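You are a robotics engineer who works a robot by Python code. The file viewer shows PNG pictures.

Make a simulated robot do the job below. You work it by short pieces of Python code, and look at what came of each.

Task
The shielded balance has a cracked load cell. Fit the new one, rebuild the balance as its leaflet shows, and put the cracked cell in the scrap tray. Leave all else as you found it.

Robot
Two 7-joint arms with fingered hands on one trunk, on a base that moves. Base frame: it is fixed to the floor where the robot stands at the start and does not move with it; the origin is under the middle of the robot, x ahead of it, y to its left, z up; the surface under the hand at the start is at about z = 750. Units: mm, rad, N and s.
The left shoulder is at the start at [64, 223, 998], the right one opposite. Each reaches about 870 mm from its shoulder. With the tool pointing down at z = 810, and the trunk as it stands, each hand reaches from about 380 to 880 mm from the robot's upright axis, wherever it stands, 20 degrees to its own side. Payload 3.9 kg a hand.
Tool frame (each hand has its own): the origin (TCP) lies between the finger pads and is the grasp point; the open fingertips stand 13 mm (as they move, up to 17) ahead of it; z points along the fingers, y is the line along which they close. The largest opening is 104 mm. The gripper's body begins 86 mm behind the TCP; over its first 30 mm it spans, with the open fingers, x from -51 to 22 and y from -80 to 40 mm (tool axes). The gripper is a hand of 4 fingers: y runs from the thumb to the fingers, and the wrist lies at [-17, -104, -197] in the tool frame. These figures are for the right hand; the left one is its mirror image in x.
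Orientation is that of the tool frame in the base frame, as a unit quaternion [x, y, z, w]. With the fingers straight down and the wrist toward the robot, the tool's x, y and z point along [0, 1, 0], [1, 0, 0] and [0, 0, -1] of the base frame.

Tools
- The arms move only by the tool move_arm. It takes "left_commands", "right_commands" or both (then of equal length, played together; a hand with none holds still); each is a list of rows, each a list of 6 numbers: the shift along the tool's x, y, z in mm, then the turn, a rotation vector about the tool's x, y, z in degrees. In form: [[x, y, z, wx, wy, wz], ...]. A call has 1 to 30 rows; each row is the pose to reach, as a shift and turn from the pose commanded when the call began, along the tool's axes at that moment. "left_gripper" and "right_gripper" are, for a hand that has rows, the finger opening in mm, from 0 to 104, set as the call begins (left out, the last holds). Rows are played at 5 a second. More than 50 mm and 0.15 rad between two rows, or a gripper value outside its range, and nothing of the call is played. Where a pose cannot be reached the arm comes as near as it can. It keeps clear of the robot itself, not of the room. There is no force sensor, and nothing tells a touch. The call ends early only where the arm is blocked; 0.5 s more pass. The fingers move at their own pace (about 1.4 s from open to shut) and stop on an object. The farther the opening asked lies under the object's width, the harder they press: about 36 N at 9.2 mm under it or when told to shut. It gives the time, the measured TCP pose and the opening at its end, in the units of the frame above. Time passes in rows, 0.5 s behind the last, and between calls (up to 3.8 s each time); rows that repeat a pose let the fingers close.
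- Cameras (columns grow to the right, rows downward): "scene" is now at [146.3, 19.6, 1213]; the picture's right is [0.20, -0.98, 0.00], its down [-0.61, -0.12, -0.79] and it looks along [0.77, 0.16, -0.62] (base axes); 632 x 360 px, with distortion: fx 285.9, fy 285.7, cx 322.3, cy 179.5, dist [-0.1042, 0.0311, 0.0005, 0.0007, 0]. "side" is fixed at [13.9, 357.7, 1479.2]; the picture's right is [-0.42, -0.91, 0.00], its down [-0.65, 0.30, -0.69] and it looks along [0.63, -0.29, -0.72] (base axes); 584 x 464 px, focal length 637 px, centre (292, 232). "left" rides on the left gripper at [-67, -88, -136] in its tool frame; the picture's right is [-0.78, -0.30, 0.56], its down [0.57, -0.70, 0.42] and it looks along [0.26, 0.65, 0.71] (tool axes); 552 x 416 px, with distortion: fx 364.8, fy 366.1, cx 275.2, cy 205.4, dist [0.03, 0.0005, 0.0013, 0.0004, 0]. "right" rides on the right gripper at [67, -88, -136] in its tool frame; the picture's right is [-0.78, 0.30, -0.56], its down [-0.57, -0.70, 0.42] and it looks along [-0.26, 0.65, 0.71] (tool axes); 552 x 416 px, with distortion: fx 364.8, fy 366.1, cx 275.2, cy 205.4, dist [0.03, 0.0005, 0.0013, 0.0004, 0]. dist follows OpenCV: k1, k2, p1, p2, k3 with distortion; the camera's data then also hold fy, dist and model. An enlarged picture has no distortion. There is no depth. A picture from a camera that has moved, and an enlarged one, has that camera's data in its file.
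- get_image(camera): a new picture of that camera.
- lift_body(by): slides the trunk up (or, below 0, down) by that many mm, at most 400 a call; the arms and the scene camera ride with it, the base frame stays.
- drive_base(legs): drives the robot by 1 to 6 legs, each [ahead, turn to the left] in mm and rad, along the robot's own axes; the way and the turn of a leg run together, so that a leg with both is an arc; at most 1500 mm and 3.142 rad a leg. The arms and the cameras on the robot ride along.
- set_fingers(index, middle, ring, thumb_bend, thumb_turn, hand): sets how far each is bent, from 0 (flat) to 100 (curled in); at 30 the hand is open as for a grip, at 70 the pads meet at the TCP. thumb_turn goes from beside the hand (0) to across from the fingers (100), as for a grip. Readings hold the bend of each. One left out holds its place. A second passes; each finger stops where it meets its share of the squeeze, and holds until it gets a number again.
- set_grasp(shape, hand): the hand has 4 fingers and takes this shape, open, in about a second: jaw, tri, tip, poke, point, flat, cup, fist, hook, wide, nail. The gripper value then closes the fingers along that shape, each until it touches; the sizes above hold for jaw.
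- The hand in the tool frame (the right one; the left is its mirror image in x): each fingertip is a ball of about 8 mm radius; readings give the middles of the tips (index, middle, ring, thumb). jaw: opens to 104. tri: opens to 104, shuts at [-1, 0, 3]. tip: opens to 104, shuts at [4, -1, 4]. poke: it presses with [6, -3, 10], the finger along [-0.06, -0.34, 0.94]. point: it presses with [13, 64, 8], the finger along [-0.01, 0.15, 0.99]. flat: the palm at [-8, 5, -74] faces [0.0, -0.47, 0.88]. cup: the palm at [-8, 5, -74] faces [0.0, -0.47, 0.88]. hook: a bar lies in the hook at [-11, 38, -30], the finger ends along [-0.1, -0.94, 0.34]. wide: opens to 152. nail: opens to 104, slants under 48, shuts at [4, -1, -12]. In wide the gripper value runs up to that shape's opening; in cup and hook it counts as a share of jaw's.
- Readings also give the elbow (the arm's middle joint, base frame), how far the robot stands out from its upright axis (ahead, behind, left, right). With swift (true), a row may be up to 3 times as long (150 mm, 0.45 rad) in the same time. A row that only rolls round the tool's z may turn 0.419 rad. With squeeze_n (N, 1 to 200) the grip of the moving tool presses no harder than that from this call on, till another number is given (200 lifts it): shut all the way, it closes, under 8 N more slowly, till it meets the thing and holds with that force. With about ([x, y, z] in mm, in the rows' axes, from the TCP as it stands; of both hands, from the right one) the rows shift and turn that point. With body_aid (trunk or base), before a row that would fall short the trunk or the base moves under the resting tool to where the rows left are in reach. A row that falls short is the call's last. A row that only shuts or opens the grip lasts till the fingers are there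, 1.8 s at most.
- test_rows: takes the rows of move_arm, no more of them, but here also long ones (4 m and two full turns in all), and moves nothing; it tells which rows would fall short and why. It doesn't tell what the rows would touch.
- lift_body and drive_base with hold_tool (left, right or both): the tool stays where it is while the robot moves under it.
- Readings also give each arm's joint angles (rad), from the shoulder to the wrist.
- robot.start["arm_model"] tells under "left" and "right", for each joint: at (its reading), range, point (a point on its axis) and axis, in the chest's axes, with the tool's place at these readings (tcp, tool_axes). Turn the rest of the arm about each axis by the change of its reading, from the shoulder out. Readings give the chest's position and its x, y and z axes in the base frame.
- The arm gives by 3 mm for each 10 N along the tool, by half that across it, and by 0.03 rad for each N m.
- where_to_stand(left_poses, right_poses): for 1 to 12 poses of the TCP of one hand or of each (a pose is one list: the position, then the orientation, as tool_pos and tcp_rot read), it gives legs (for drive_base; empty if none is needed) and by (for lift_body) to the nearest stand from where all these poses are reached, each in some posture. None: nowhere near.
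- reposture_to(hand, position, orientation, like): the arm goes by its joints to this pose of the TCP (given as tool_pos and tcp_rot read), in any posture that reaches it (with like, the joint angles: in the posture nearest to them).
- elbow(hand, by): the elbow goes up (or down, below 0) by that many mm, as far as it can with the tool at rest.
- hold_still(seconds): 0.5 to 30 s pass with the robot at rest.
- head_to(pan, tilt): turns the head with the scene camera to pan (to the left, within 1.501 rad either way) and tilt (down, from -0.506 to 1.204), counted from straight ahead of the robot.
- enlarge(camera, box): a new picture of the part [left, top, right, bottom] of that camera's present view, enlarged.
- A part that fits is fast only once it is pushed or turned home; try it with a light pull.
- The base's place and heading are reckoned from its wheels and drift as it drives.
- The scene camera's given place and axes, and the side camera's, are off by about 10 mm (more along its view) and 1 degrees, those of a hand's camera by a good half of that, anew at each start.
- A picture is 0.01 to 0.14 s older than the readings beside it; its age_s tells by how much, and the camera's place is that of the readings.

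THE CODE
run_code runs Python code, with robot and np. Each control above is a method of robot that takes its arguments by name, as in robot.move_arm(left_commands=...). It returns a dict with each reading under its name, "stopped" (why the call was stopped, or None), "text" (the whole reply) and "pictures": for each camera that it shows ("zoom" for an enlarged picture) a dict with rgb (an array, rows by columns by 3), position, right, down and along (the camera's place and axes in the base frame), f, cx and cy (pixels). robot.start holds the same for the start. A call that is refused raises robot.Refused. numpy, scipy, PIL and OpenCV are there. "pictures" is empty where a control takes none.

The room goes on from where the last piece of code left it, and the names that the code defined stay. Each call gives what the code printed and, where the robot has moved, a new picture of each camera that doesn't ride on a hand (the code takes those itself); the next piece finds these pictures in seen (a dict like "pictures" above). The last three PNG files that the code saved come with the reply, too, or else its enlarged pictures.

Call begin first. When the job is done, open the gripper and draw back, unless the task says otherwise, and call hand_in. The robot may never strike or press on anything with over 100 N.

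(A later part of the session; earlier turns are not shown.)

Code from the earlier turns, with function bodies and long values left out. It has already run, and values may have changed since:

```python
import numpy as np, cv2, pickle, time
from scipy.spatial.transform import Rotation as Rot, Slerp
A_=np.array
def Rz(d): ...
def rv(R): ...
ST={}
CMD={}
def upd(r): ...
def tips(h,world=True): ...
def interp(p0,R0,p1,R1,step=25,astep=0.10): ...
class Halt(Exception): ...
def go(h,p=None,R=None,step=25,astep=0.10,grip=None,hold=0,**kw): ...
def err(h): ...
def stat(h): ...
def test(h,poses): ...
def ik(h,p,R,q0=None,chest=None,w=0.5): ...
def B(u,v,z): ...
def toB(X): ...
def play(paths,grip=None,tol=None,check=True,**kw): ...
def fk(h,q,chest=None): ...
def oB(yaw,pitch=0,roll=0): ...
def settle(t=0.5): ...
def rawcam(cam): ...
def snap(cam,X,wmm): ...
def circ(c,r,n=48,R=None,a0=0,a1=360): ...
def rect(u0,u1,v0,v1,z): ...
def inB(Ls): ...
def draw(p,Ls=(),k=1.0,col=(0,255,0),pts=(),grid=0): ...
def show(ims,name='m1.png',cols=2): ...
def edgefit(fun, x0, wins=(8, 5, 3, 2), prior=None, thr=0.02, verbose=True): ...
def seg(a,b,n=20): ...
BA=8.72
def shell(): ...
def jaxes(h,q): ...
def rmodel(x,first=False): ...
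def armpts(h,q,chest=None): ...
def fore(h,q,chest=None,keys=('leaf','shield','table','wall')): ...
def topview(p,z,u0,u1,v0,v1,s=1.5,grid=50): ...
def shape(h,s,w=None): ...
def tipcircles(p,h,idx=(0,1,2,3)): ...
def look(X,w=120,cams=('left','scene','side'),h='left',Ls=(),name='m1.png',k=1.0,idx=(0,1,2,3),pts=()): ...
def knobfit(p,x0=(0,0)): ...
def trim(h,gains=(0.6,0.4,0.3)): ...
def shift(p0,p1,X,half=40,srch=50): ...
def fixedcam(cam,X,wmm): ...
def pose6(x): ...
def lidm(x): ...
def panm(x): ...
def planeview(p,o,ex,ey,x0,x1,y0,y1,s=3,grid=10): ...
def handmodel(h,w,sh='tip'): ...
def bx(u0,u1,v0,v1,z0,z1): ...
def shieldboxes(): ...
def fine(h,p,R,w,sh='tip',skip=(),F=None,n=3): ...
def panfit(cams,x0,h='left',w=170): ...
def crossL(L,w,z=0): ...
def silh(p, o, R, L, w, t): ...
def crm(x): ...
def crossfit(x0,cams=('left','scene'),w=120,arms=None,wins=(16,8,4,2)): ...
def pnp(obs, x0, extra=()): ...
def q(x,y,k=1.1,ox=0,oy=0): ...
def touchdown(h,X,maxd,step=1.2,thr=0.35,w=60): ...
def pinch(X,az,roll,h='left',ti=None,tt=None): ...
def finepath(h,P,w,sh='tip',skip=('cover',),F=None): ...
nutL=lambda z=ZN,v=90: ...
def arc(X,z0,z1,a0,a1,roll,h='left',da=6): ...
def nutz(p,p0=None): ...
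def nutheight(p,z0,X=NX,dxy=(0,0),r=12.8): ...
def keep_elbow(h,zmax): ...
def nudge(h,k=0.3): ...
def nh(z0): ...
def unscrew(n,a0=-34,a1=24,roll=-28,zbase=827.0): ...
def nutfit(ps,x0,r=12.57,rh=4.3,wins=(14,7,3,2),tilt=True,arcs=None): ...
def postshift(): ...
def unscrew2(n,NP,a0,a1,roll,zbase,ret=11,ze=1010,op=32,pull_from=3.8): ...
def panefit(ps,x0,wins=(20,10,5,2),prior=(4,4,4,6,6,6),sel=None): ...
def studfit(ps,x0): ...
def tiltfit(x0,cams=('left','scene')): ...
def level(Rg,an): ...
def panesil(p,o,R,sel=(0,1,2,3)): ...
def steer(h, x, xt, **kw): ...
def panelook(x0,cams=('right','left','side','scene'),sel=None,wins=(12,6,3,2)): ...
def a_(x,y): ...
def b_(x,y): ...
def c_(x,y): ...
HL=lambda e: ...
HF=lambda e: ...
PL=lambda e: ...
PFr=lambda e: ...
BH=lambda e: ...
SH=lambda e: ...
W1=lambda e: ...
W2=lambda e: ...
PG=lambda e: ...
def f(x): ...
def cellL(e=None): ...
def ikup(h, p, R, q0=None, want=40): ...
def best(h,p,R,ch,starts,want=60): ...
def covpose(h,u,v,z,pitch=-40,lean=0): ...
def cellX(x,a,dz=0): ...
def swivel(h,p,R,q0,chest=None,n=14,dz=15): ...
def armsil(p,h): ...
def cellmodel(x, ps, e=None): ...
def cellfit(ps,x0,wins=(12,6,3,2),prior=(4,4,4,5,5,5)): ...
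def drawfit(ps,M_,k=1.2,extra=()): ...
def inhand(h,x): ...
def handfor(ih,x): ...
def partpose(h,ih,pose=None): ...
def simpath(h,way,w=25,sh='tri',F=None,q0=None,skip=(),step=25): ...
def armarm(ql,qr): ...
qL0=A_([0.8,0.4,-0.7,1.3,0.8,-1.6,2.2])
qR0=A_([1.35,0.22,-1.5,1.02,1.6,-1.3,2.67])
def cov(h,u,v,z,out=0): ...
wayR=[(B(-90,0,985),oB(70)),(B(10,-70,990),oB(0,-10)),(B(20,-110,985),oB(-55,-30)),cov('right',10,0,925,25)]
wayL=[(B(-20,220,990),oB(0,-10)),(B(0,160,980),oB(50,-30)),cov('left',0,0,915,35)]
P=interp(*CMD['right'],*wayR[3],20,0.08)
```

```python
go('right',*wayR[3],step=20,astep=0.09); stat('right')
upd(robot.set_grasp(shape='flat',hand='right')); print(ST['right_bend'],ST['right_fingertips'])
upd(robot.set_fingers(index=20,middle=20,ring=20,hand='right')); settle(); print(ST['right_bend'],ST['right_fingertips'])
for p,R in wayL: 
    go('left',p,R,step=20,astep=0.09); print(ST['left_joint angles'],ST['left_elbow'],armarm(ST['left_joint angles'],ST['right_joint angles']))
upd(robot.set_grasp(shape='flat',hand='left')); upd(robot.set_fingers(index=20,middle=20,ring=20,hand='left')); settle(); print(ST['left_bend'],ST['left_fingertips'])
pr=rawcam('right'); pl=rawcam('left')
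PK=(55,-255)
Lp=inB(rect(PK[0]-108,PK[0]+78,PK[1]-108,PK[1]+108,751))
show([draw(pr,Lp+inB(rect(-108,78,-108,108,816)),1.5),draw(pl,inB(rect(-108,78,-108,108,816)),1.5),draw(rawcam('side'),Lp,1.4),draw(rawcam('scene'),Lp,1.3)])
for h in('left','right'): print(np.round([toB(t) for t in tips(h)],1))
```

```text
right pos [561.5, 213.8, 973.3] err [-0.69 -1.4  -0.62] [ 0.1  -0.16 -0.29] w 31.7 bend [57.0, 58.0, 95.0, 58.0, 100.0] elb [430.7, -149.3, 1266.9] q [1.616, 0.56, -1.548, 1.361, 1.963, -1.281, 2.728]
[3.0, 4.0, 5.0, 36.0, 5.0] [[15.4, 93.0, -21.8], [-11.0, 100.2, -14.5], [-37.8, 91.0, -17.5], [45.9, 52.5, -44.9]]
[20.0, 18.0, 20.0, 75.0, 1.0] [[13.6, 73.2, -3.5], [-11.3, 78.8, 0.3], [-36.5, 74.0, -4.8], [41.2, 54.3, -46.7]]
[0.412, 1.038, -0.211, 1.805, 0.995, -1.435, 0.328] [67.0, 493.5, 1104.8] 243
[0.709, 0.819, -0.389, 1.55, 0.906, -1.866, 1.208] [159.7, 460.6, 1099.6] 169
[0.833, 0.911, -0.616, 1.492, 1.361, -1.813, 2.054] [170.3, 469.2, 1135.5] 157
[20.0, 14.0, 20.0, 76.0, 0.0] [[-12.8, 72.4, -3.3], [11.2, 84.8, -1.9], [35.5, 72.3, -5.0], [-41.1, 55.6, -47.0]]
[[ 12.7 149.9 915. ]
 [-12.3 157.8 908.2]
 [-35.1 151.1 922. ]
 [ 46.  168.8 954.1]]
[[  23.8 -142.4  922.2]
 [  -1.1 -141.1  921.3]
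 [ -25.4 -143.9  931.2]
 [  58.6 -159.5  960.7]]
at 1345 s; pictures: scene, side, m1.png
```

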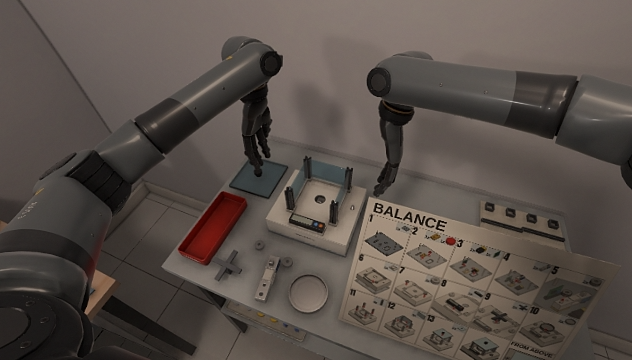

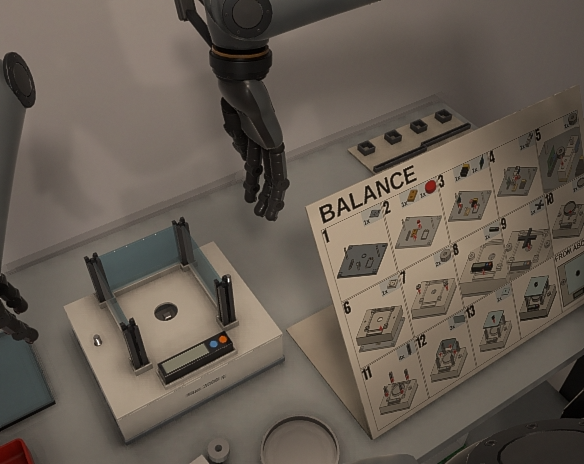

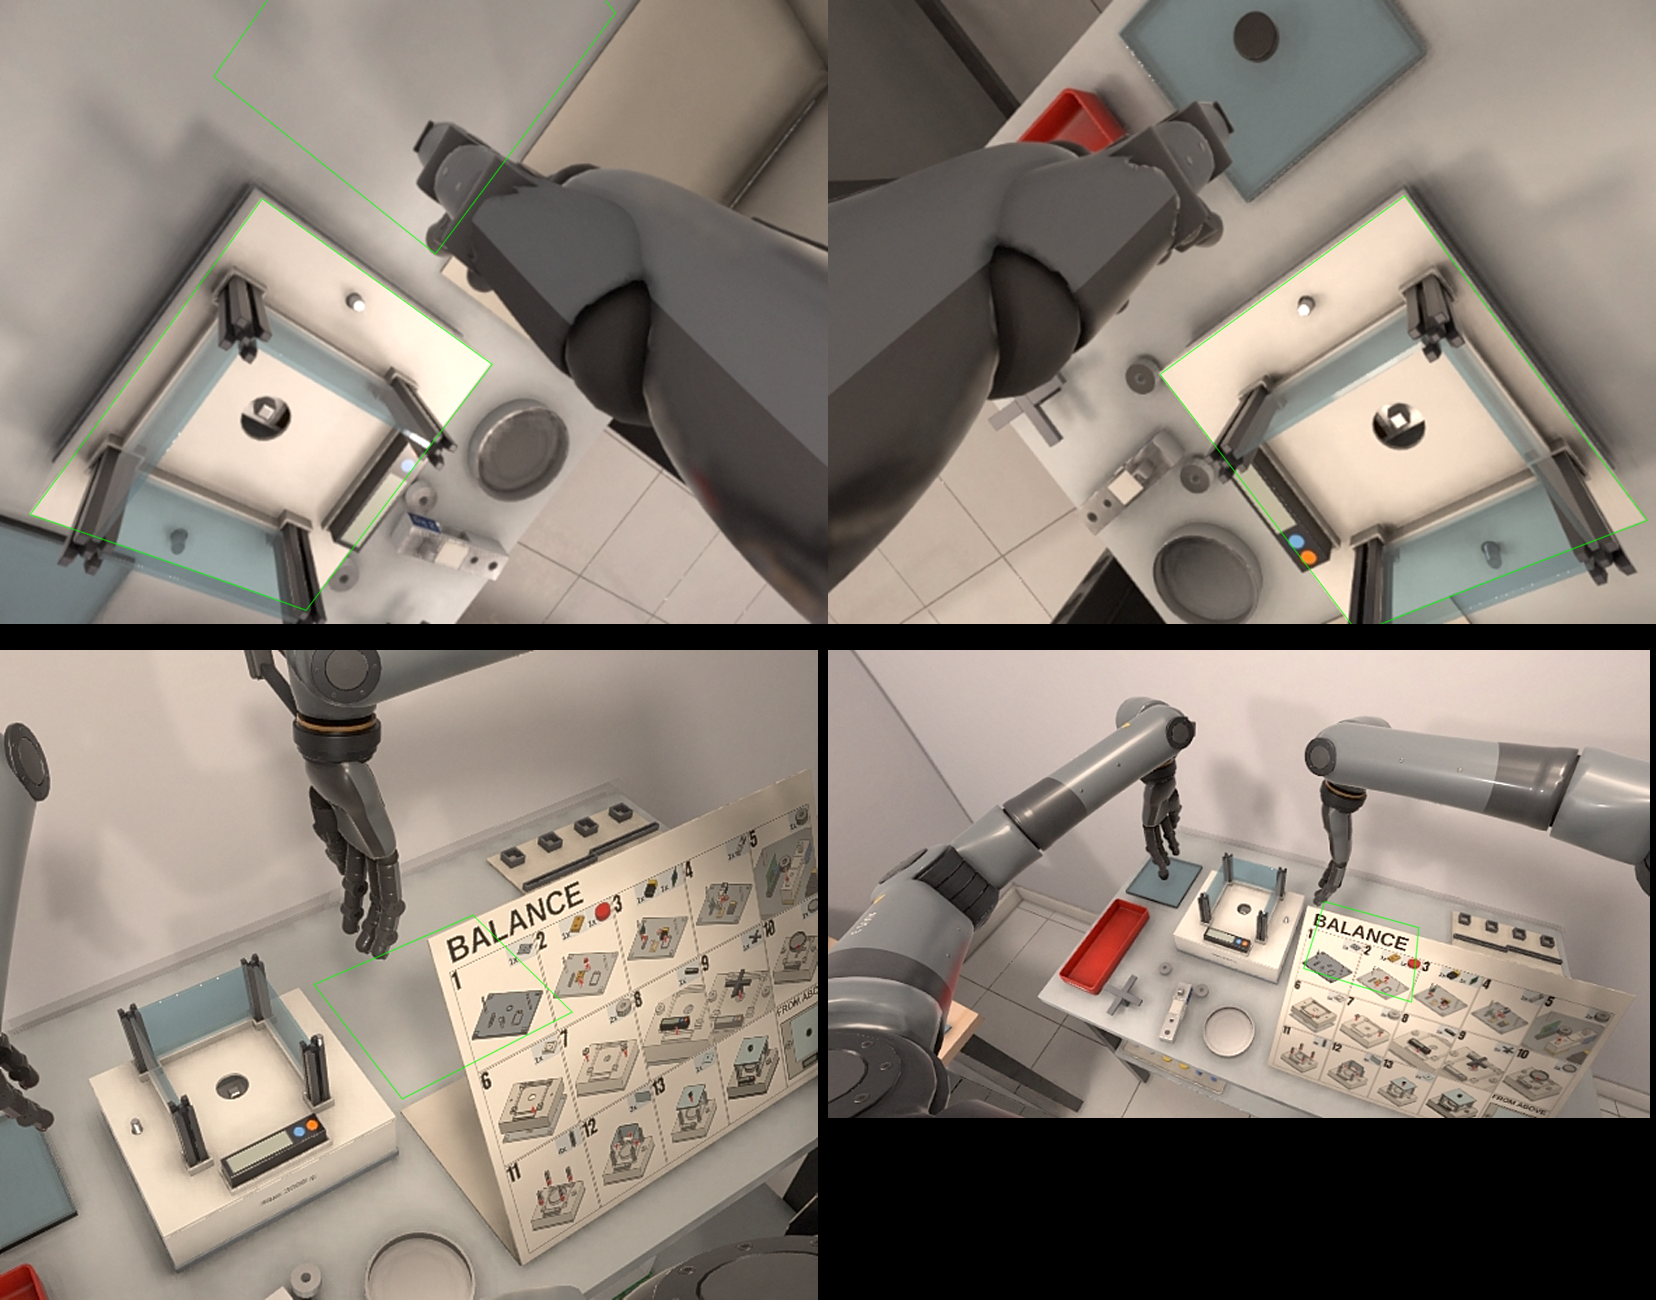

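```python
for h in('left','right'):
    upd(robot.set_fingers(index=20,middle=20,ring=20,hand=h))
settle(1.0)
for h in('left','right'): print(ST[h+'_bend'],ST[h+'_fingertips'])
def go2(pl_,pr_,step=10,astep=0.06,hold=0,**kw):
    n=max(len(interp(*CMD['left'],*pl_,step,astep)),len(interp(*CMD['right'],*pr_,step,astep)))
    P={}
    for h,(p1,R1) in(('left',pl_),('right',pr_)):
        p0,R0=CMD[h]; w=rv(R0.T@R1)
        P[h]=[(p0+(p1-p0)*k/n,R0@Rot.from_rotvec(w*k/n).as_matrix()) for k in range(1,n+1)]+[(p1,R1)]*hold
    return play(P,**kw)
def both():
    ql,qr=ST['left_joint angles'],ST['right_joint angles']
    for h in('left','right'):
        print(h,'err',np.round(err(h)[0]@Rz(BA),1),np.round(err(h)[1]@Rz(BA),2),'bend',ST[h+'_bend'][:3],'tips',np.round([toB(t) for t in tips(h)[:3]],1).tolist(),fore(h,ST[h+'_joint angles'],keys=('leaf',)),ST[h+'_joint angles'],ST[h+'_elbow'][2])
    print('gap',armarm(ql,qr))
go2(cov('left',0,0,850,14),cov('right',0,0,850,14),step=15); both()
go2(cov('left',0,0,795,10),cov('right',0,0,795,10),step=8); settle(); both()
pr=rawcam('right'); pl=rawcam('left')
show([draw(snap('right',B(-10,-110,800),200),[],1.3),draw(snap('left',B(-10,110,800),200),[],1.3),draw(snap('side',B(0,0,830),400),[],1.3),draw(snap('scene',B(0,0,830),450),[],1.3)])
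```

```text
[20.0, 20.0, 20.0, 76.0, 0.0] [[-13.9, 72.1, -4.6], [10.8, 77.2, 0.5], [35.5, 72.3, -5.0], [-41.1, 55.6, -47.0]]
[20.0, 20.0, 20.0, 75.0, 1.0] [[13.6, 73.2, -3.5], [-10.8, 76.0, 1.1], [-36.5, 74.0, -4.8], [41.2, 54.3, -46.7]]
left err [-1.5  0.3  0.3] [ 0.12 -0.09 -0.15] bend [20.0, 20.0, 20.0] tips [[13.9, 130.2, 851.3], [-11.5, 130.3, 847.1], [-35.2, 130.7, 857.3]] (226, 'leaf') [0.787, 0.852, -0.7, 1.459, 1.302, -1.695, 2.054] 1110.1
right err [ 0.8 -1.6  1. ] [ 0.09 -0.12 -0.14] bend [20.0, 20.0, 20.0] tips [[15.4, -131.3, 848.9], [-9.5, -130.0, 848.0], [-33.9, -132.7, 857.9]] (90, 'leaf') [1.534, 0.468, -1.623, 1.302, 1.911, -1.168, 2.719] 1236.0
gap 126
left err [-1.1  0.9 -0.8] [ 0.13 -0.15  0.  ] bend [20.0, 20.0, 20.0] tips [[14.3, 126.8, 795.2], [-11.1, 126.8, 791.0], [-34.8, 127.2, 801.2]] (205, 'leaf') [0.752, 0.785, -0.749, 1.365, 1.239, -1.6, 2.009] 1093.0
right err [ 0.4 -0.4 -1.4] [ 0.   -0.04  0.02] bend [20.0, 20.0, 20.0] tips [[15.1, -126.2, 791.6], [-9.8, -124.9, 790.7], [-34.2, -127.7, 800.6]] (53, 'leaf') [1.442, 0.368, -1.644, 1.176, 1.857, -1.121, 2.677] 1195.7
gap 113
at 1352 s; pictures: scene, side, m1.png
```

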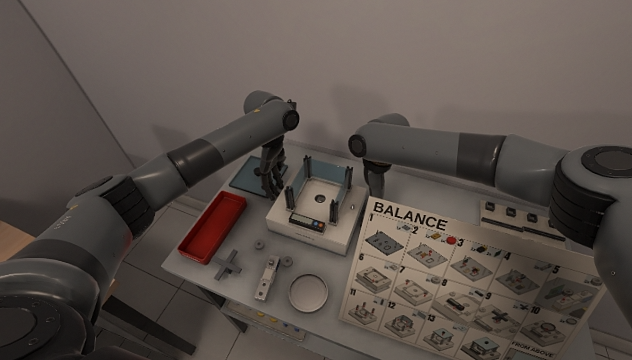

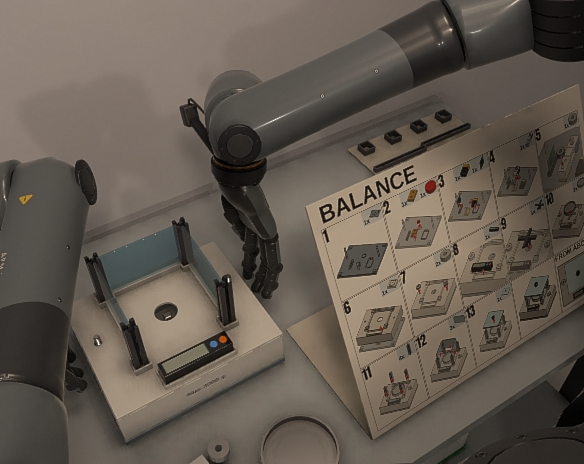

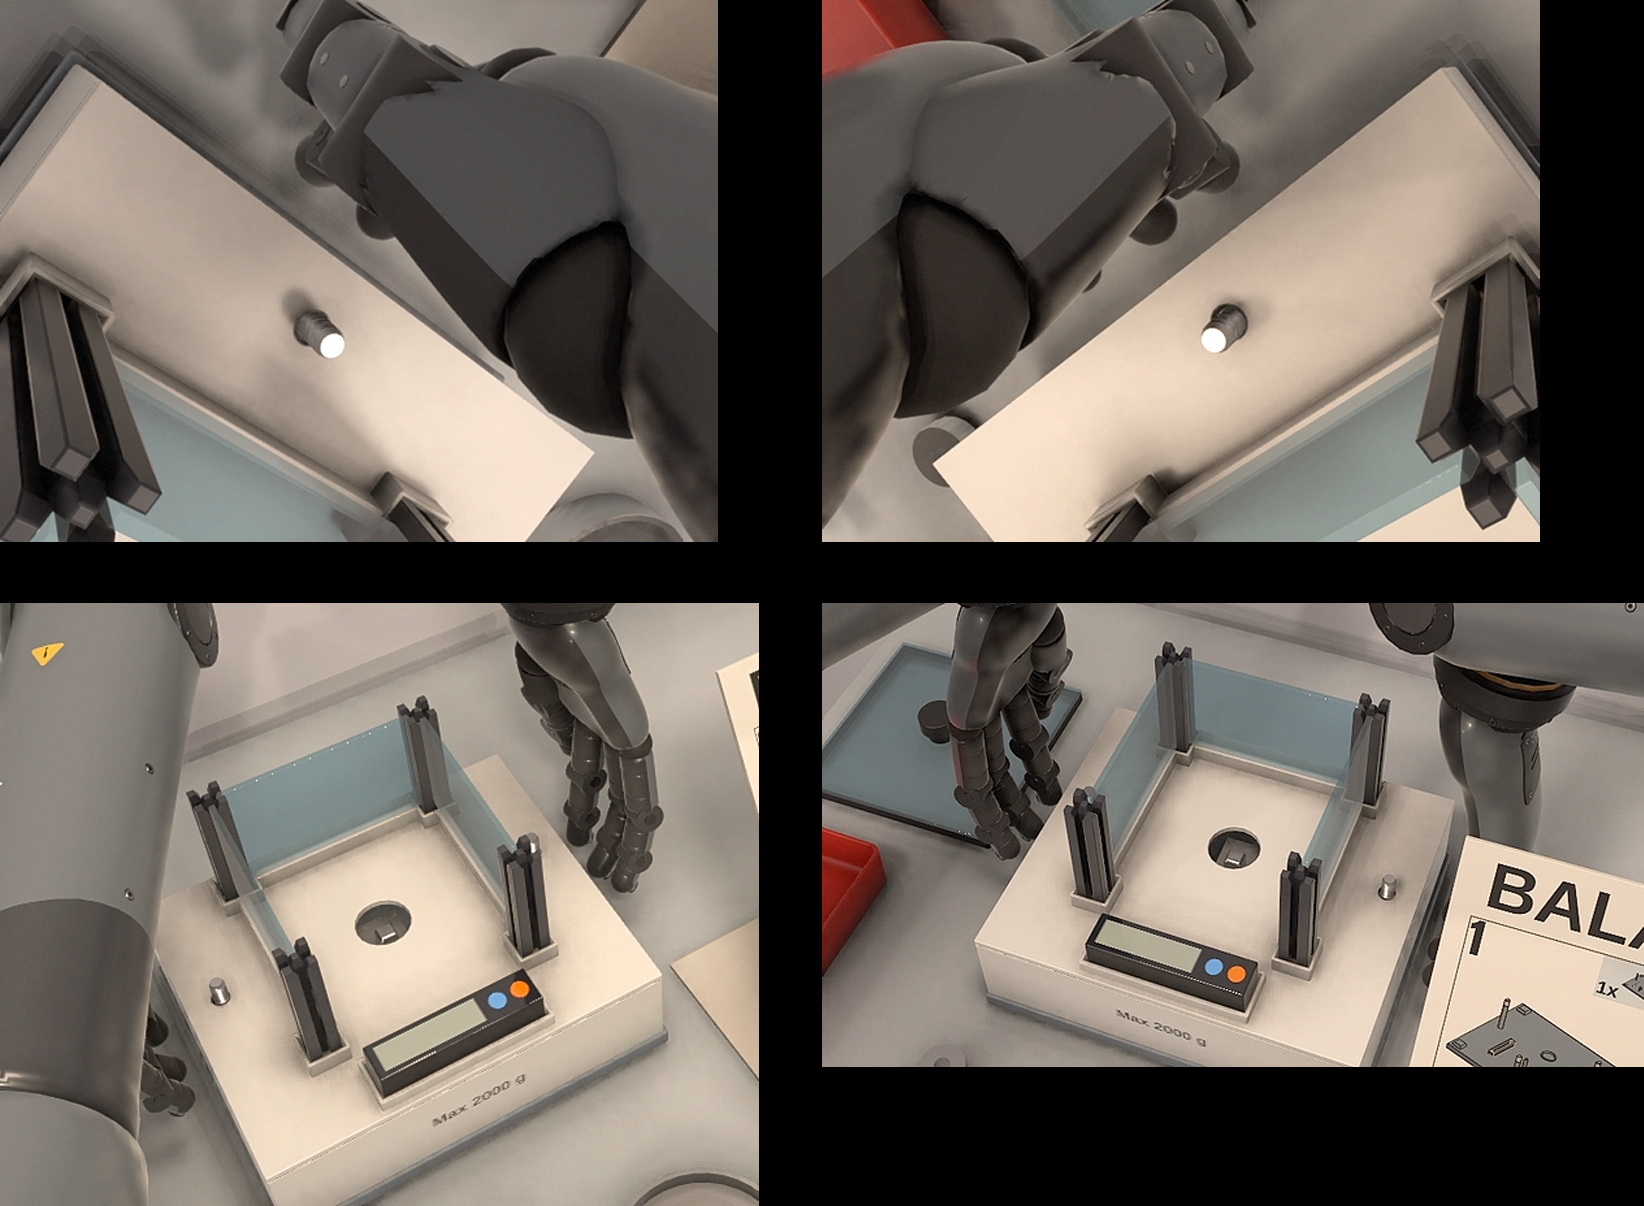

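```python
camS=fixedcam('scene',B(0,0,820),330); s0=camS(); camD=fixedcam('side',B(0,0,820),330); d0=camD()
for out in (1.5,-1.5,-3.5,-5.5):
    go2(cov('left',0,0,795,out),cov('right',0,0,795,out),step=3,squeeze_n=40); settle(); print('--',out); both()
s1=camS(); print(shift(s0,s1,B(-90,0,837)),shift(s0,s1,B(-108,0,790)))
```

```text
-- 1.5
left err [-0.1  1.9 -0.7] [ 0.11 -0.2  -0.1 ] bend [20.0, 20.0, 20.0] tips [[15.4, 119.2, 795.3], [-10.0, 119.3, 791.0], [-33.7, 119.7, 801.3]] (198, 'leaf') [0.754, 0.777, -0.752, 1.375, 1.236, -1.602, 2.025] 1086.8
right err [-1.3 -0.9 -1.7] [ 0.09 -0.12 -0.14] bend [20.0, 20.0, 20.0] tips [[13.3, -118.1, 791.2], [-11.6, -116.8, 790.3], [-36.0, -119.5, 800.2]] (52, 'leaf') [1.442, 0.342, -1.639, 1.15, 1.855, -1.126, 2.679] 1194.4
gap 99
-- -1.5
left err [-1.8  1.6 -0.3] [ 0.11 -0.2  -0.1 ] bend [20.0, 20.0, 20.0] tips [[13.7, 116.0, 795.7], [-11.7, 116.0, 791.4], [-35.4, 116.5, 801.7]] (195, 'leaf') [0.75, 0.777, -0.752, 1.386, 1.232, -1.602, 2.033] 1089.8
right err [-0.9 -1.2 -0.5] [ 0.   -0.04  0.02] bend [20.0, 20.0, 20.0] tips [[13.8, -115.4, 792.5], [-11.2, -115.9, 792.4], [-35.5, -116.9, 801.5]] (52, 'leaf') [1.442, 0.332, -1.635, 1.14, 1.855, -1.129, 2.679] 1194.2
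gap 93
-- -3.5
left err [-1.   1.7 -0.7] [ 0.38 -0.11 -0.16] bend [19.0, 20.0, 20.0] tips [[14.9, 114.0, 795.7], [-10.7, 112.7, 791.8], [-35.4, 116.2, 800.6]] (192, 'leaf') [0.754, 0.771, -0.756, 1.384, 1.227, -1.604, 2.039] 1089.8
right err [ 0.1 -2.  -1.4] [-0.15 -0.14 -0.01] bend [17.0, 20.0, 20.0] tips [[15.2, -117.0, 792.3], [-10.1, -114.8, 791.7], [-34.4, -115.9, 800.7]] (52, 'leaf') [1.443, 0.326, -1.635, 1.134, 1.854, -1.133, 2.681] 1196.6
gap 88
-- -5.5
left err [-2.1  4.  -1.1] [ 0.62 -0.24 -0.13] bend [20.0, 20.0, 20.0] tips [[13.2, 114.8, 795.1], [-13.3, 114.6, 790.5], [-36.0, 115.0, 800.9]] (190, 'leaf') [0.754, 0.771, -0.757, 1.389, 1.222, -1.606, 2.042] 1088.6
right err [-0.2 -3.2 -2. ] [-0.52 -0.21 -0.02] bend [20.0, 20.0, 20.0] tips [[14.9, -114.0, 792.0], [-10.7, -112.7, 789.6], [-34.7, -115.4, 800.4]] (53, 'leaf') [1.443, 0.318, -1.634, 1.121, 1.855, -1.143, 2.677] 1195.3
gap 85
(array([0.36, 0.01]), 0.9921966791152954) (array([0.37, 0.  ]), 0.9876289367675781)
at 1357 s; pictures: scene, side, 1783_zoom.png, 1785_zoom.png, 1795_zoom.png
```

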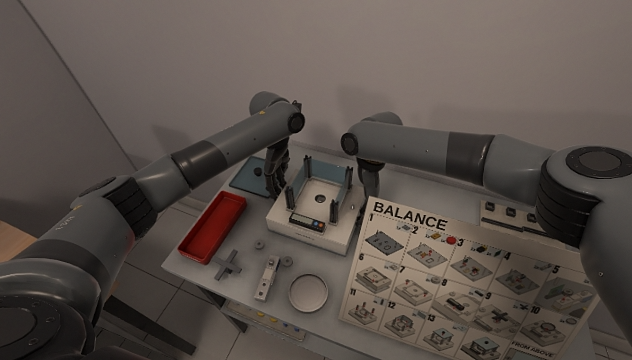

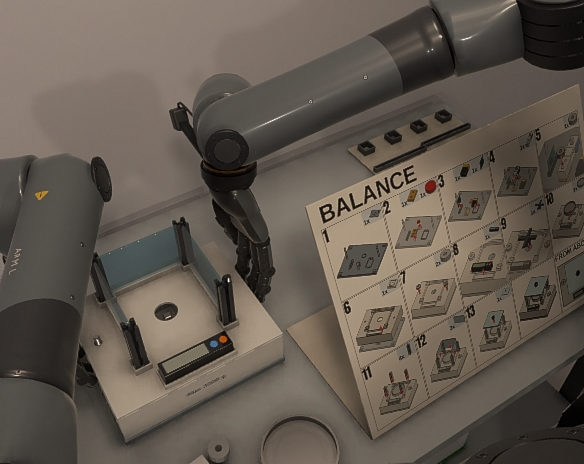

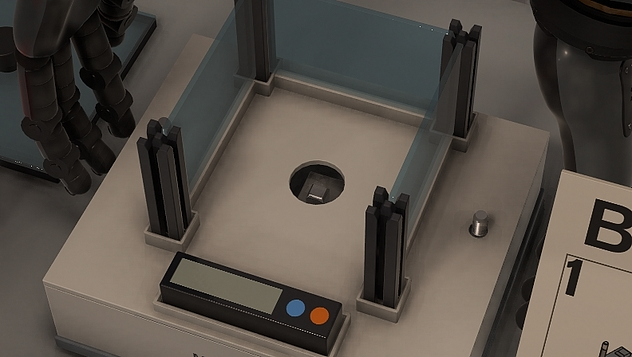

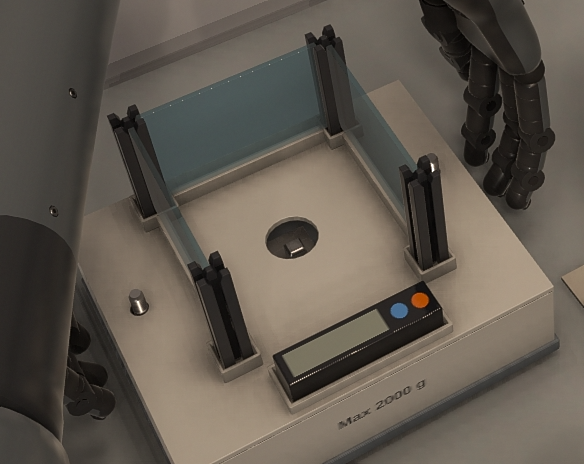

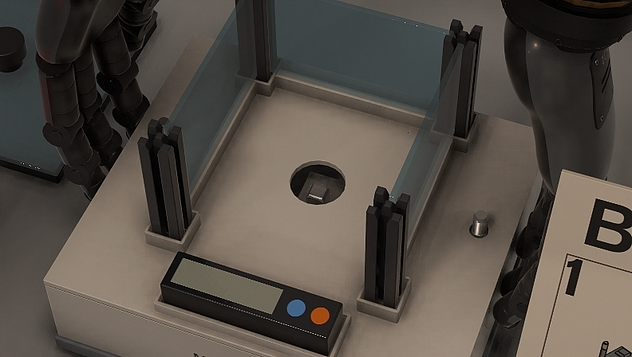

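```python
SQ=-8.0
go2(cov('left',0,0,795,SQ),cov('right',0,0,795,SQ),step=2); settle(1.0); both()
def covmodel(x,ps):
    o,R=pose6(x); out=[]   # origin: centre hole on the cover's top
    Ls=[seg((-106,s*108,0),(76,s*108,0),60) for s in(1,-1)]+[seg((u,-106,0),(u,106,0),70) for u in(-108,78)]+[circ((0,0,0),15,40)]
    return [(p,l@R.T+o) for p in ps for l in Ls]
def covfit(x0,cams=('left','right','side','scene'),wins=(10,5,3,2),name='m1.png',w=330,ps=None):
    ps=ps or [(snap(c,B(*x0[:3])+Rz(BA)@[-15,0,0],w) if c in('side','scene') else snap(c,B(*x0[:3])+Rz(BA)@[-10,60 if c=='left' else -60,0],260)) for c in cams]
    x=edgefit(lambda x:covmodel(x,ps),x0,wins=wins,prior=[4,4,4,3,3,3],thr=0.015); print('cover',np.round(x,2))
    show(drawfit(ps,covmodel(x,ps),1.2),name); return x,ps
xc0,ps0=covfit(A_([0,0,816.,0,0,0]),name='m0.png')
go2(cov('left',0,0,802,SQ),cov('right',0,0,802,SQ),step=1.5); settle(1.0); both()
xc1,ps1=covfit(xc0+[0,0,4.5,0,0,0])
```

```text
left err [-0.9  3.3 -0.3] [ 0.74 -0.13 -0.18] bend [19.0, 20.0, 19.0] tips [[13.9, 113.9, 795.1], [-11.1, 112.9, 793.0], [-35.4, 113.8, 800.7]] (187, 'leaf') [0.757, 0.766, -0.761, 1.388, 1.222, -1.609, 2.049] 1087.5
right err [-0.3 -5.1  0.1] [-0.88 -0.04 -0.05] bend [20.0, 20.0, 19.0] tips [[15.3, -115.1, 795.4], [-9.9, -114.8, 794.1], [-35.0, -115.0, 803.0]] (53, 'leaf') [1.447, 0.309, -1.634, 1.11, 1.857, -1.15, 2.677] 1195.1
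gap 79
fit n 744 of 1220 med px 0.36
cover [  0.19  -0.22 815.83   0.19  -0.17   0.02]
left err [-0.8  7.  -0.8] [ 1.12 -0.14  0.16] bend [20.0, 20.0, 19.0] tips [[14.8, 114.1, 802.9], [-11.5, 114.4, 798.6], [-35.2, 117.4, 808.4]] (190, 'leaf') [0.757, 0.777, -0.752, 1.405, 1.223, -1.621, 2.058] 1088.6
right err [ 0.3 -5.6 -1.3] [-1.12  0.13 -0.1 ] bend [21.0, 20.0, 19.0] tips [[15.7, -113.7, 800.7], [-10.0, -113.8, 800.0], [-34.1, -115.4, 808.7]] (58, 'leaf') [1.456, 0.321, -1.628, 1.126, 1.859, -1.161, 2.686] 1199.2
gap 81
fit n 759 of 1220 med px 0.61
cover [ -0.31   0.16 818.13  -0.17  -0.93   0.12]
at 1362 s; pictures: scene, side, m0.png, m1.png
```

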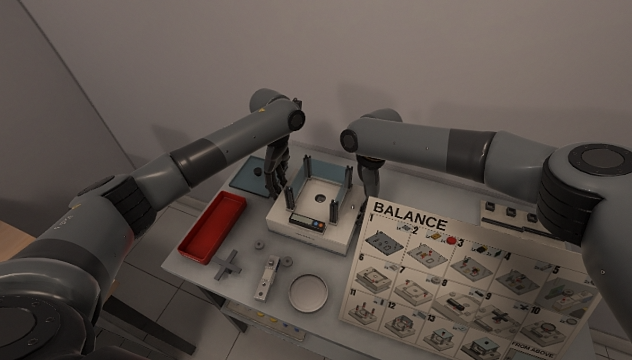

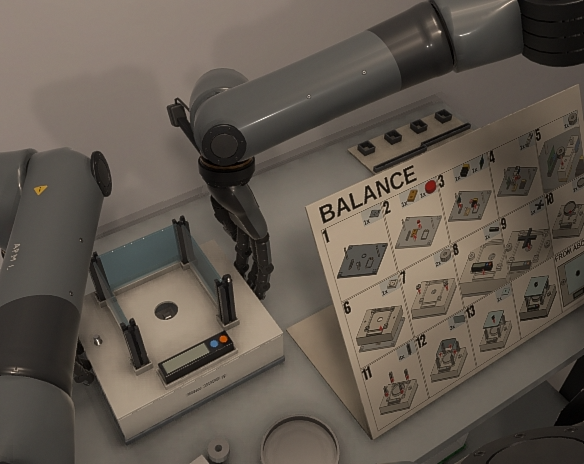

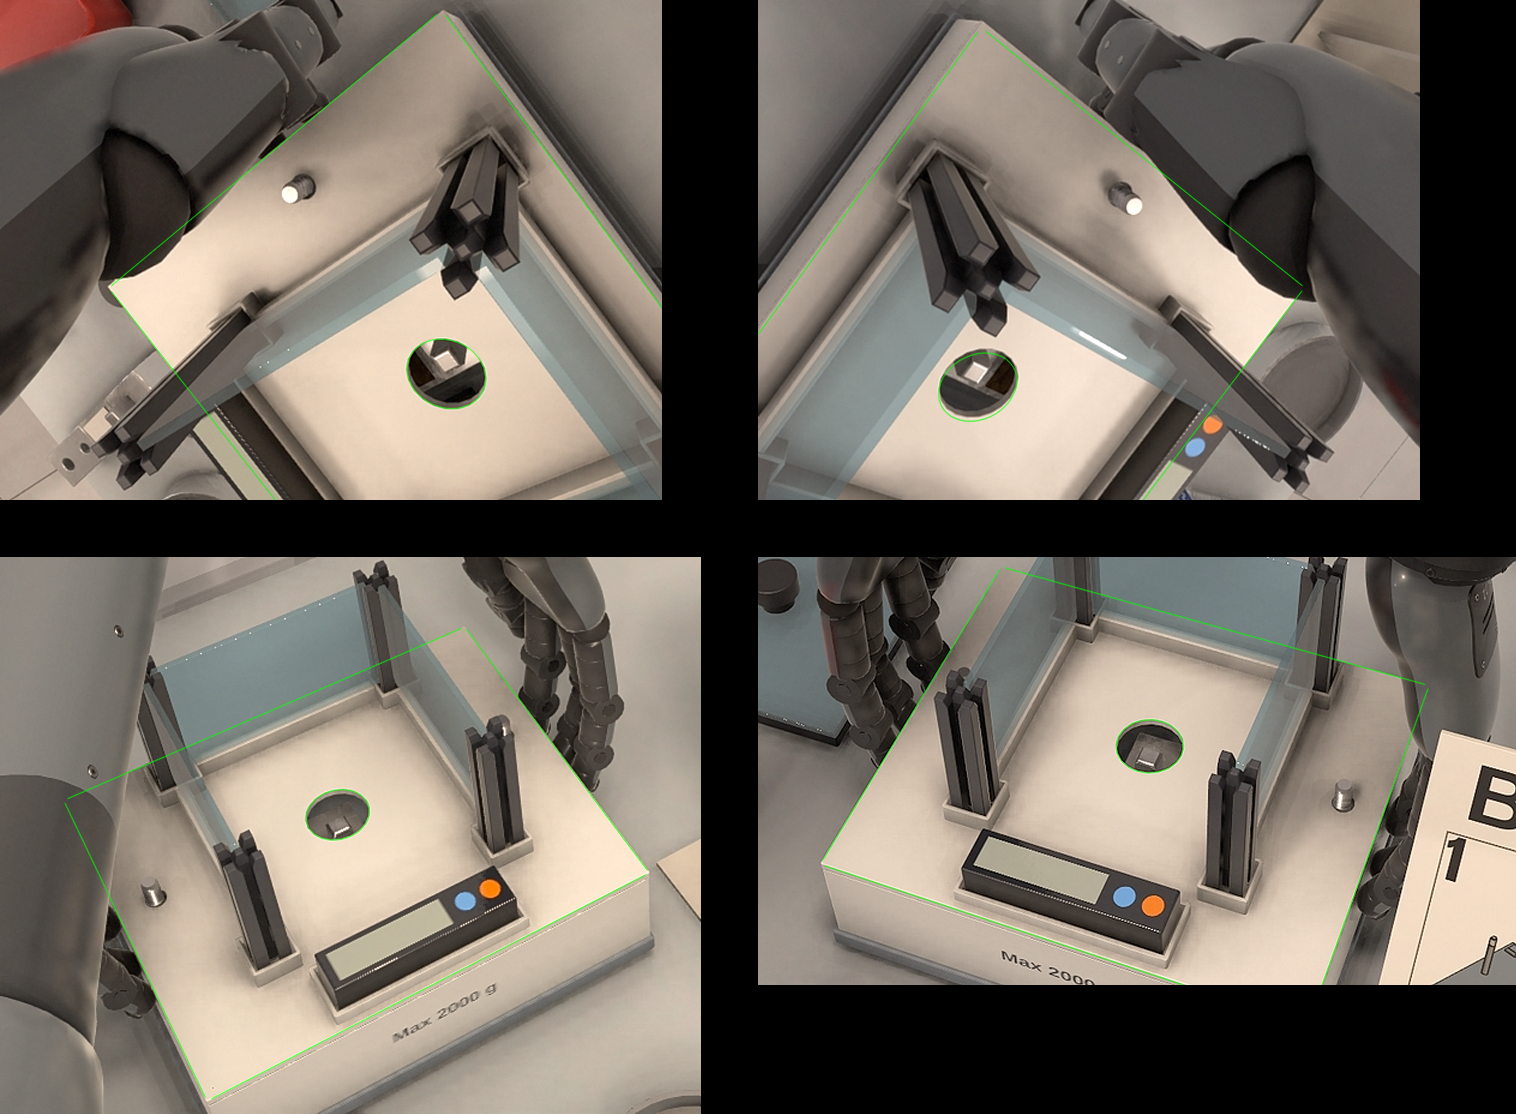

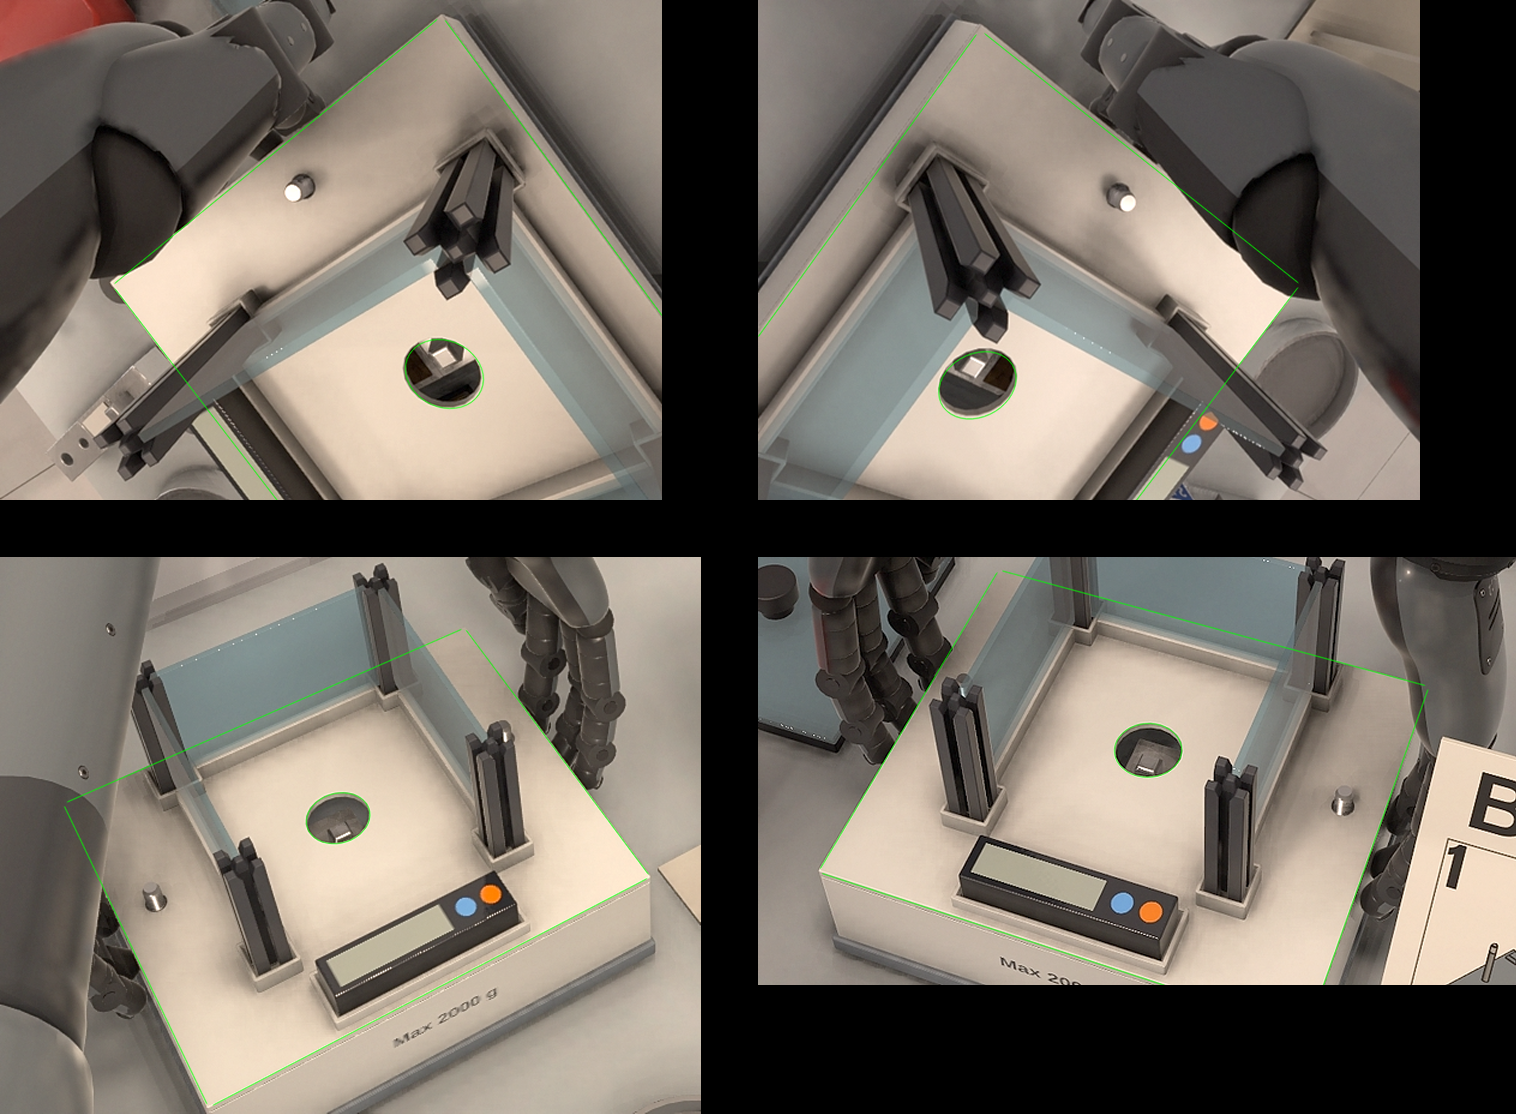

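```python
camS=fixedcam('scene',B(-20,0,820),330); camD=fixedcam('side',B(-20,0,820),330)
PTS=[B(-90,-30,839),B(-108,0,790),B(58,-58,828),B(0,0,818),B(-108,-108,764)]
def sh(a,b): return [np.round(shift(a,b,X,half=22,srch=30)[0],2).tolist() for X in PTS]
d0=camD(); settle(3.0); d1=camD(); print('creep',sh(d0,d1)); both()
go2(cov('left',0,0,805,SQ),cov('right',0,0,805,SQ),step=1.5); settle(0.6); d2=camD(); print('up3',sh(d1,d2)); both()
a=snap('side',B(-108,0,770),260); b=snap('scene',B(-108,0,770),260)
show([draw(a,[],1.4),draw(b,[],1.4)])
```

```text
creep [[-0.92, -0.08], [-0.4, 0.13], [-1.07, 1.32], [-0.67, 0.6], [-0.07, -0.01]]
left err [0.3 1.5 1.6] [ 0.99 -0.16 -0.2 ] bend [17.0, 18.0, 19.0] tips [[15.3, 113.2, 803.2], [-9.7, 114.5, 802.5], [-33.6, 112.8, 810.2]] (188, 'leaf') [0.761, 0.775, -0.752, 1.405, 1.225, -1.623, 2.058] 1087.2
right err [ 1.  -6.7 -0.2] [-1.03 -0.14 -0.09] bend [21.0, 21.0, 20.0] tips [[16.8, -112.8, 803.2], [-8.8, -112.5, 800.1], [-33.2, -116.5, 809.5]] (59, 'leaf') [1.456, 0.323, -1.628, 1.127, 1.857, -1.159, 2.686] 1196.3
gap 80
up3 [[1.34, 0.03], [0.93, -0.02], [1.68, 0.44], [0.5, -0.06], [0.15, 0.55]]
left err [-0.7  6.7 -0.1] [ 1.13 -0.03  0.11] bend [21.0, 21.0, 20.0] tips [[14.2, 111.8, 806.2], [-11.1, 113.1, 803.8], [-34.7, 116.8, 812.5]] (194, 'leaf') [0.763, 0.78, -0.749, 1.407, 1.225, -1.63, 2.059] 1090.7
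right err [ 0.8 -4.6 -0. ] [-0.95  0.19  0.04] bend [18.0, 19.0, 18.0] tips [[15.8, -114.3, 804.1], [-9.1, -115.8, 804.7], [-33.4, -119.0, 813.3]] (60, 'leaf') [1.459, 0.326, -1.623, 1.133, 1.861, -1.162, 2.691] 1202.6
gap 81
at 1367 s; pictures: scene, side, m1.png
```

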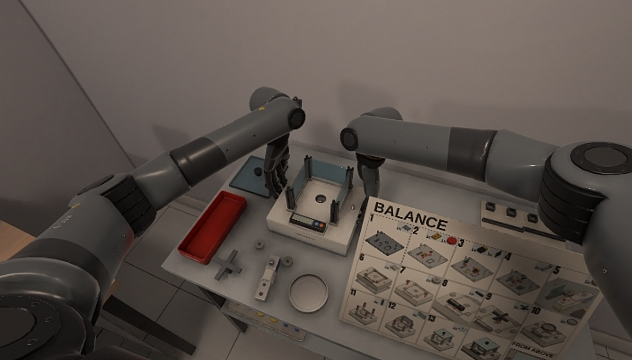

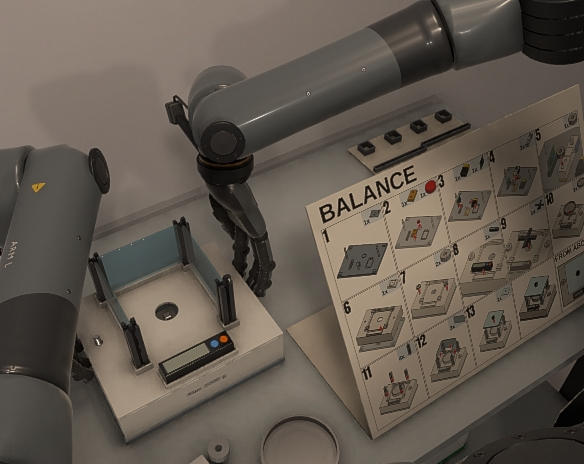

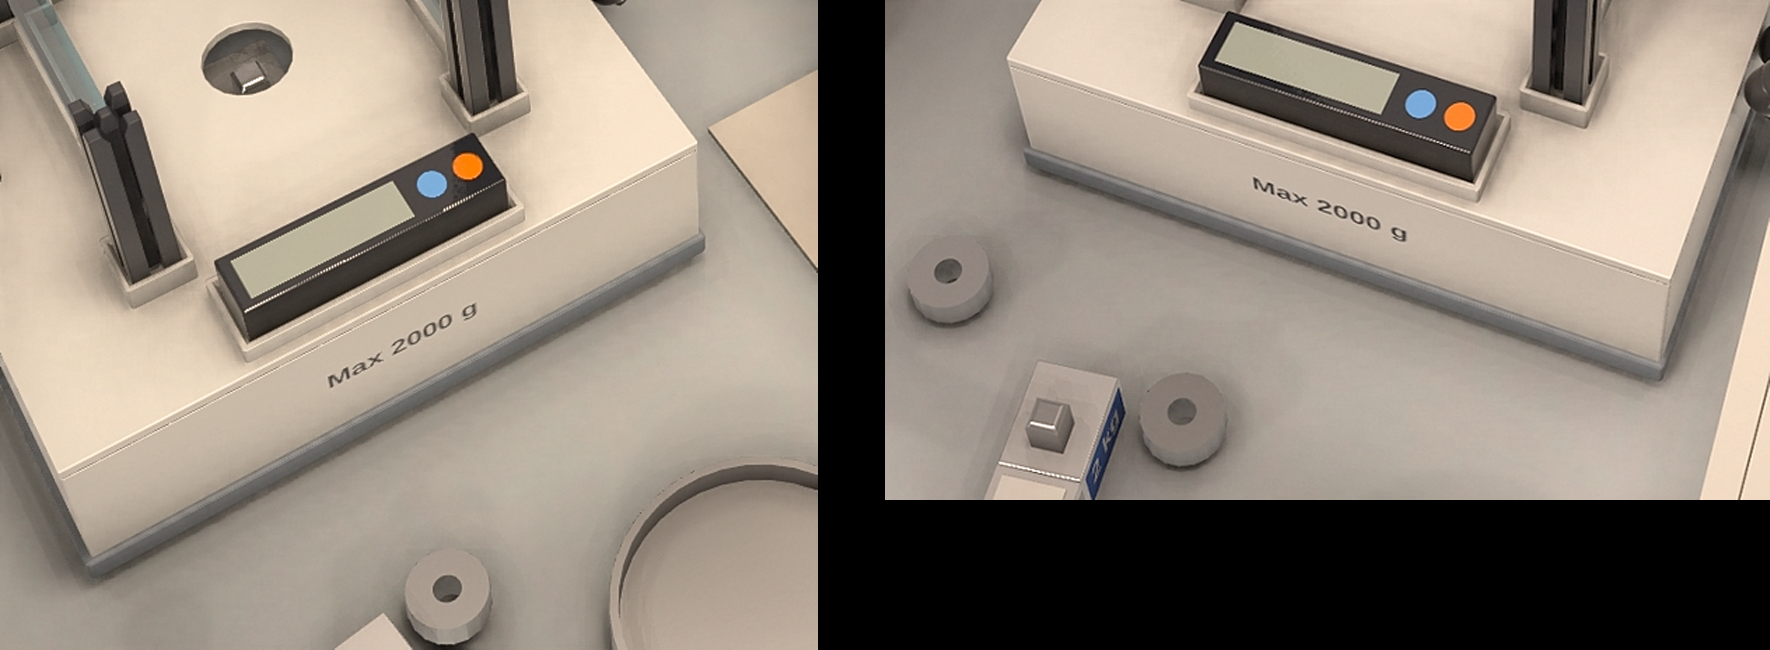

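```python
go2(cov('left',0,0,802,-5),cov('right',0,0,802,-5),step=2)
go2(cov('left',0,0,801,4),cov('right',0,0,801,4),step=2,squeeze_n=200); settle()
go2(cov('left',0,0,790,4),cov('right',0,0,790,4),step=4,squeeze_n=200)
for h in('left','right'): 
    r=upd(robot.set_fingers(index=20,middle=20,ring=20,hand=h))
print(r['text'])
def watch(n=6):
    for k in range(n):
        settle(); print(ST['clock'],[(np.round(err(h)[0]@Rz(BA),1)[1:].tolist(),float(np.round(err(h)[1]@Rz(BA),2)[0]),[int(b) for b in ST[h+'_bend'][:3]],np.round([toB(t)[1] for t in tips(h)[:3]],1).tolist()) for h in('left','right')])
watch(4)
for out in(-2,-4,-6):
    go2(cov('left',0,0,790,out),cov('right',0,0,790,out),step=1.5); print('--',out); watch(5)
```

```text
clock: 1372.7
left_tool_pos: [525.8, 363.4, 839.8]
left_tcp_rot: [-0.093, 0.918, -0.385, -0.026]
left_width: 38.5
left_shape: fingers
left_bend: [19.0, 20.0, 20.0, 76.0, 0.0]
left_fingertips: [[-14.3, 73.3, -4.5], [11.2, 77.0, 0.5], [36.2, 74.6, -5.0], [-41.1, 55.6, -47.0]]
left_joint angles: [0.747, 0.77, -0.749, 1.365, 1.225, -1.597, 2.016]
left_elbow: [175.5, 442.8, 1086.0]
right_tool_pos: [547.8, 233.2, 838.7]
right_tcp_rot: [0.921, 0.035, -0.109, -0.372]
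right_width: 38.4
right_shape: fingers
right_bend: [20.0, 20.0, 20.0, 75.0, 1.0]
right_fingertips: [[14.1, 72.9, -4.2], [-10.7, 77.1, 0.7], [-35.7, 74.0, -5.0], [41.2, 54.3, -46.7]]
right_joint angles: [1.44, 0.342, -1.649, 1.148, 1.862, -1.119, 2.676]
right_elbow: [419.1, -109.7, 1194.4]
trunk travel left (down, up): [-675.0, 265.0]
robot x, y, heading: [-2.7, -0.5, 0.257]
stands out: [712.0, 243.0, 462.0, 295.0]
chest position: [1.1, -0.7, 1221.5]
chest axes: [[0.9664, 0.257, -0.0002], [-0.257, 0.9664, -0.0001], [0.0002, 0.0002, 1.0]]
head pan, tilt: [0.251, 0.852]
1373.2 [([-0.1, -0.2], 0.02, [19, 20, 20], [120.5, 119.6, 121.7]), ([-1.0, -0.2], -0.25, [20, 20, 20], [-121.3, -120.8, -122.5])]
1373.7 [([-0.1, -0.2], 0.02, [19, 20, 20], [120.5, 119.6, 121.7]), ([-1.0, -0.2], -0.25, [20, 20, 20], [-121.3, -120.8, -122.5])]
1374.2 [([-0.1, -0.2], 0.02, [19, 20, 20], [120.5, 119.6, 121.7]), ([-1.0, -0.2], -0.25, [20, 20, 20], [-121.3, -120.8, -122.5])]
1374.8 [([-0.1, -0.2], 0.02, [19, 20, 20], [120.5, 119.6, 121.7]), ([-1.0, -0.2], -0.25, [20, 20, 20], [-121.3, -120.8, -122.5])]
-- -2
1376.5 [([0.5, 1.1], 0.01, [19, 20, 20], [115.0, 114.2, 116.4]), ([-2.2, -0.8], -0.25, [20, 20, 20], [-116.5, -115.6, -117.7])]
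1377.0 [([0.7, 1.1], 0.11, [19, 20, 20], [115.3, 113.0, 116.7]), ([-2.6, -0.5], -0.25, [20, 20, 20], [-116.9, -116.0, -118.1])]
1377.5 [([0.6, 1.2], 0.01, [19, 20, 20], [115.1, 113.8, 116.5]), ([-2.0, -0.7], -0.1, [20, 20, 20], [-116.2, -116.4, -117.4])]
1378.0 [([0.4, 1.2], 0.01, [19, 20, 20], [114.9, 114.4, 116.3]), ([-2.6, -0.6], -0.27, [20, 20, 20], [-116.3, -116.0, -118.1])]
1378.5 [([0.8, 0.9], 0.12, [19, 20, 20], [115.4, 113.6, 116.8]), ([-2.2, -0.9], -0.25, [18, 20, 20], [-118.1, -116.0, -117.7])]
-- -4
1379.9 [([0.3, 0.1], 0.27, [18, 17, 19], [114.6, 118.8, 115.3]), ([-2.6, -0.5], -0.25, [19, 21, 20], [-115.9, -113.7, -116.4])]
1380.4 [([2.4, -0.5], 0.38, [21, 20, 22], [113.9, 114.9, 114.6]), ([-2.9, 0.5], -0.61, [19, 19, 20], [-115.3, -114.1, -116.6])]
1380.9 [([2.7, -0.1], 0.38, [21, 20, 20], [113.8, 113.6, 115.4]), ([-1.3, 0.5], -0.25, [20, 19, 19], [-114.9, -115.2, -114.8])]
1381.5 [([1.7, 0.5], 0.38, [19, 19, 20], [114.2, 115.4, 115.0]), ([-4.4, -0.2], -0.51, [21, 20, 21], [-114.9, -115.5, -116.5])]
1382.0 [([2.4, 1.1], 0.74, [19, 20, 20], [115.1, 114.3, 116.0]), ([-4.5, -0.3], -0.52, [20, 20, 20], [-115.0, -115.6, -118.2])]
-- -6
1383.4 [([3.7, 0.2], 0.75, [20, 20, 20], [113.7, 114.8, 114.2]), ([-2.0, -1.0], -0.23, [18, 19, 19], [-114.4, -114.9, -114.3])]
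1383.9 [([3.9, 0.4], 0.9, [20, 19, 20], [112.9, 114.6, 114.5]), ([-7.4, -1.4], -0.86, [22, 20, 22], [-116.3, -116.1, -116.8])]
1384.4 [([3.0, -0.3], 0.74, [16, 19, 20], [118.8, 114.7, 114.6]), ([-2.4, -0.0], -0.51, [20, 19, 19], [-114.4, -115.6, -114.5])]
1384.9 [([3.8, 0.9], 0.89, [20, 20, 20], [116.0, 113.7, 116.0]), ([-4.2, -0.4], -0.67, [20, 20, 20], [-113.0, -115.4, -116.3])]
1385.4 [([4.3, 0.1], 0.63, [19, 21, 20], [114.8, 114.4, 116.3]), ([-3.6, -0.3], -0.51, [15, 19, 19], [-118.6, -115.9, -115.8])]
at 1385 s; pictures: scene, side
```

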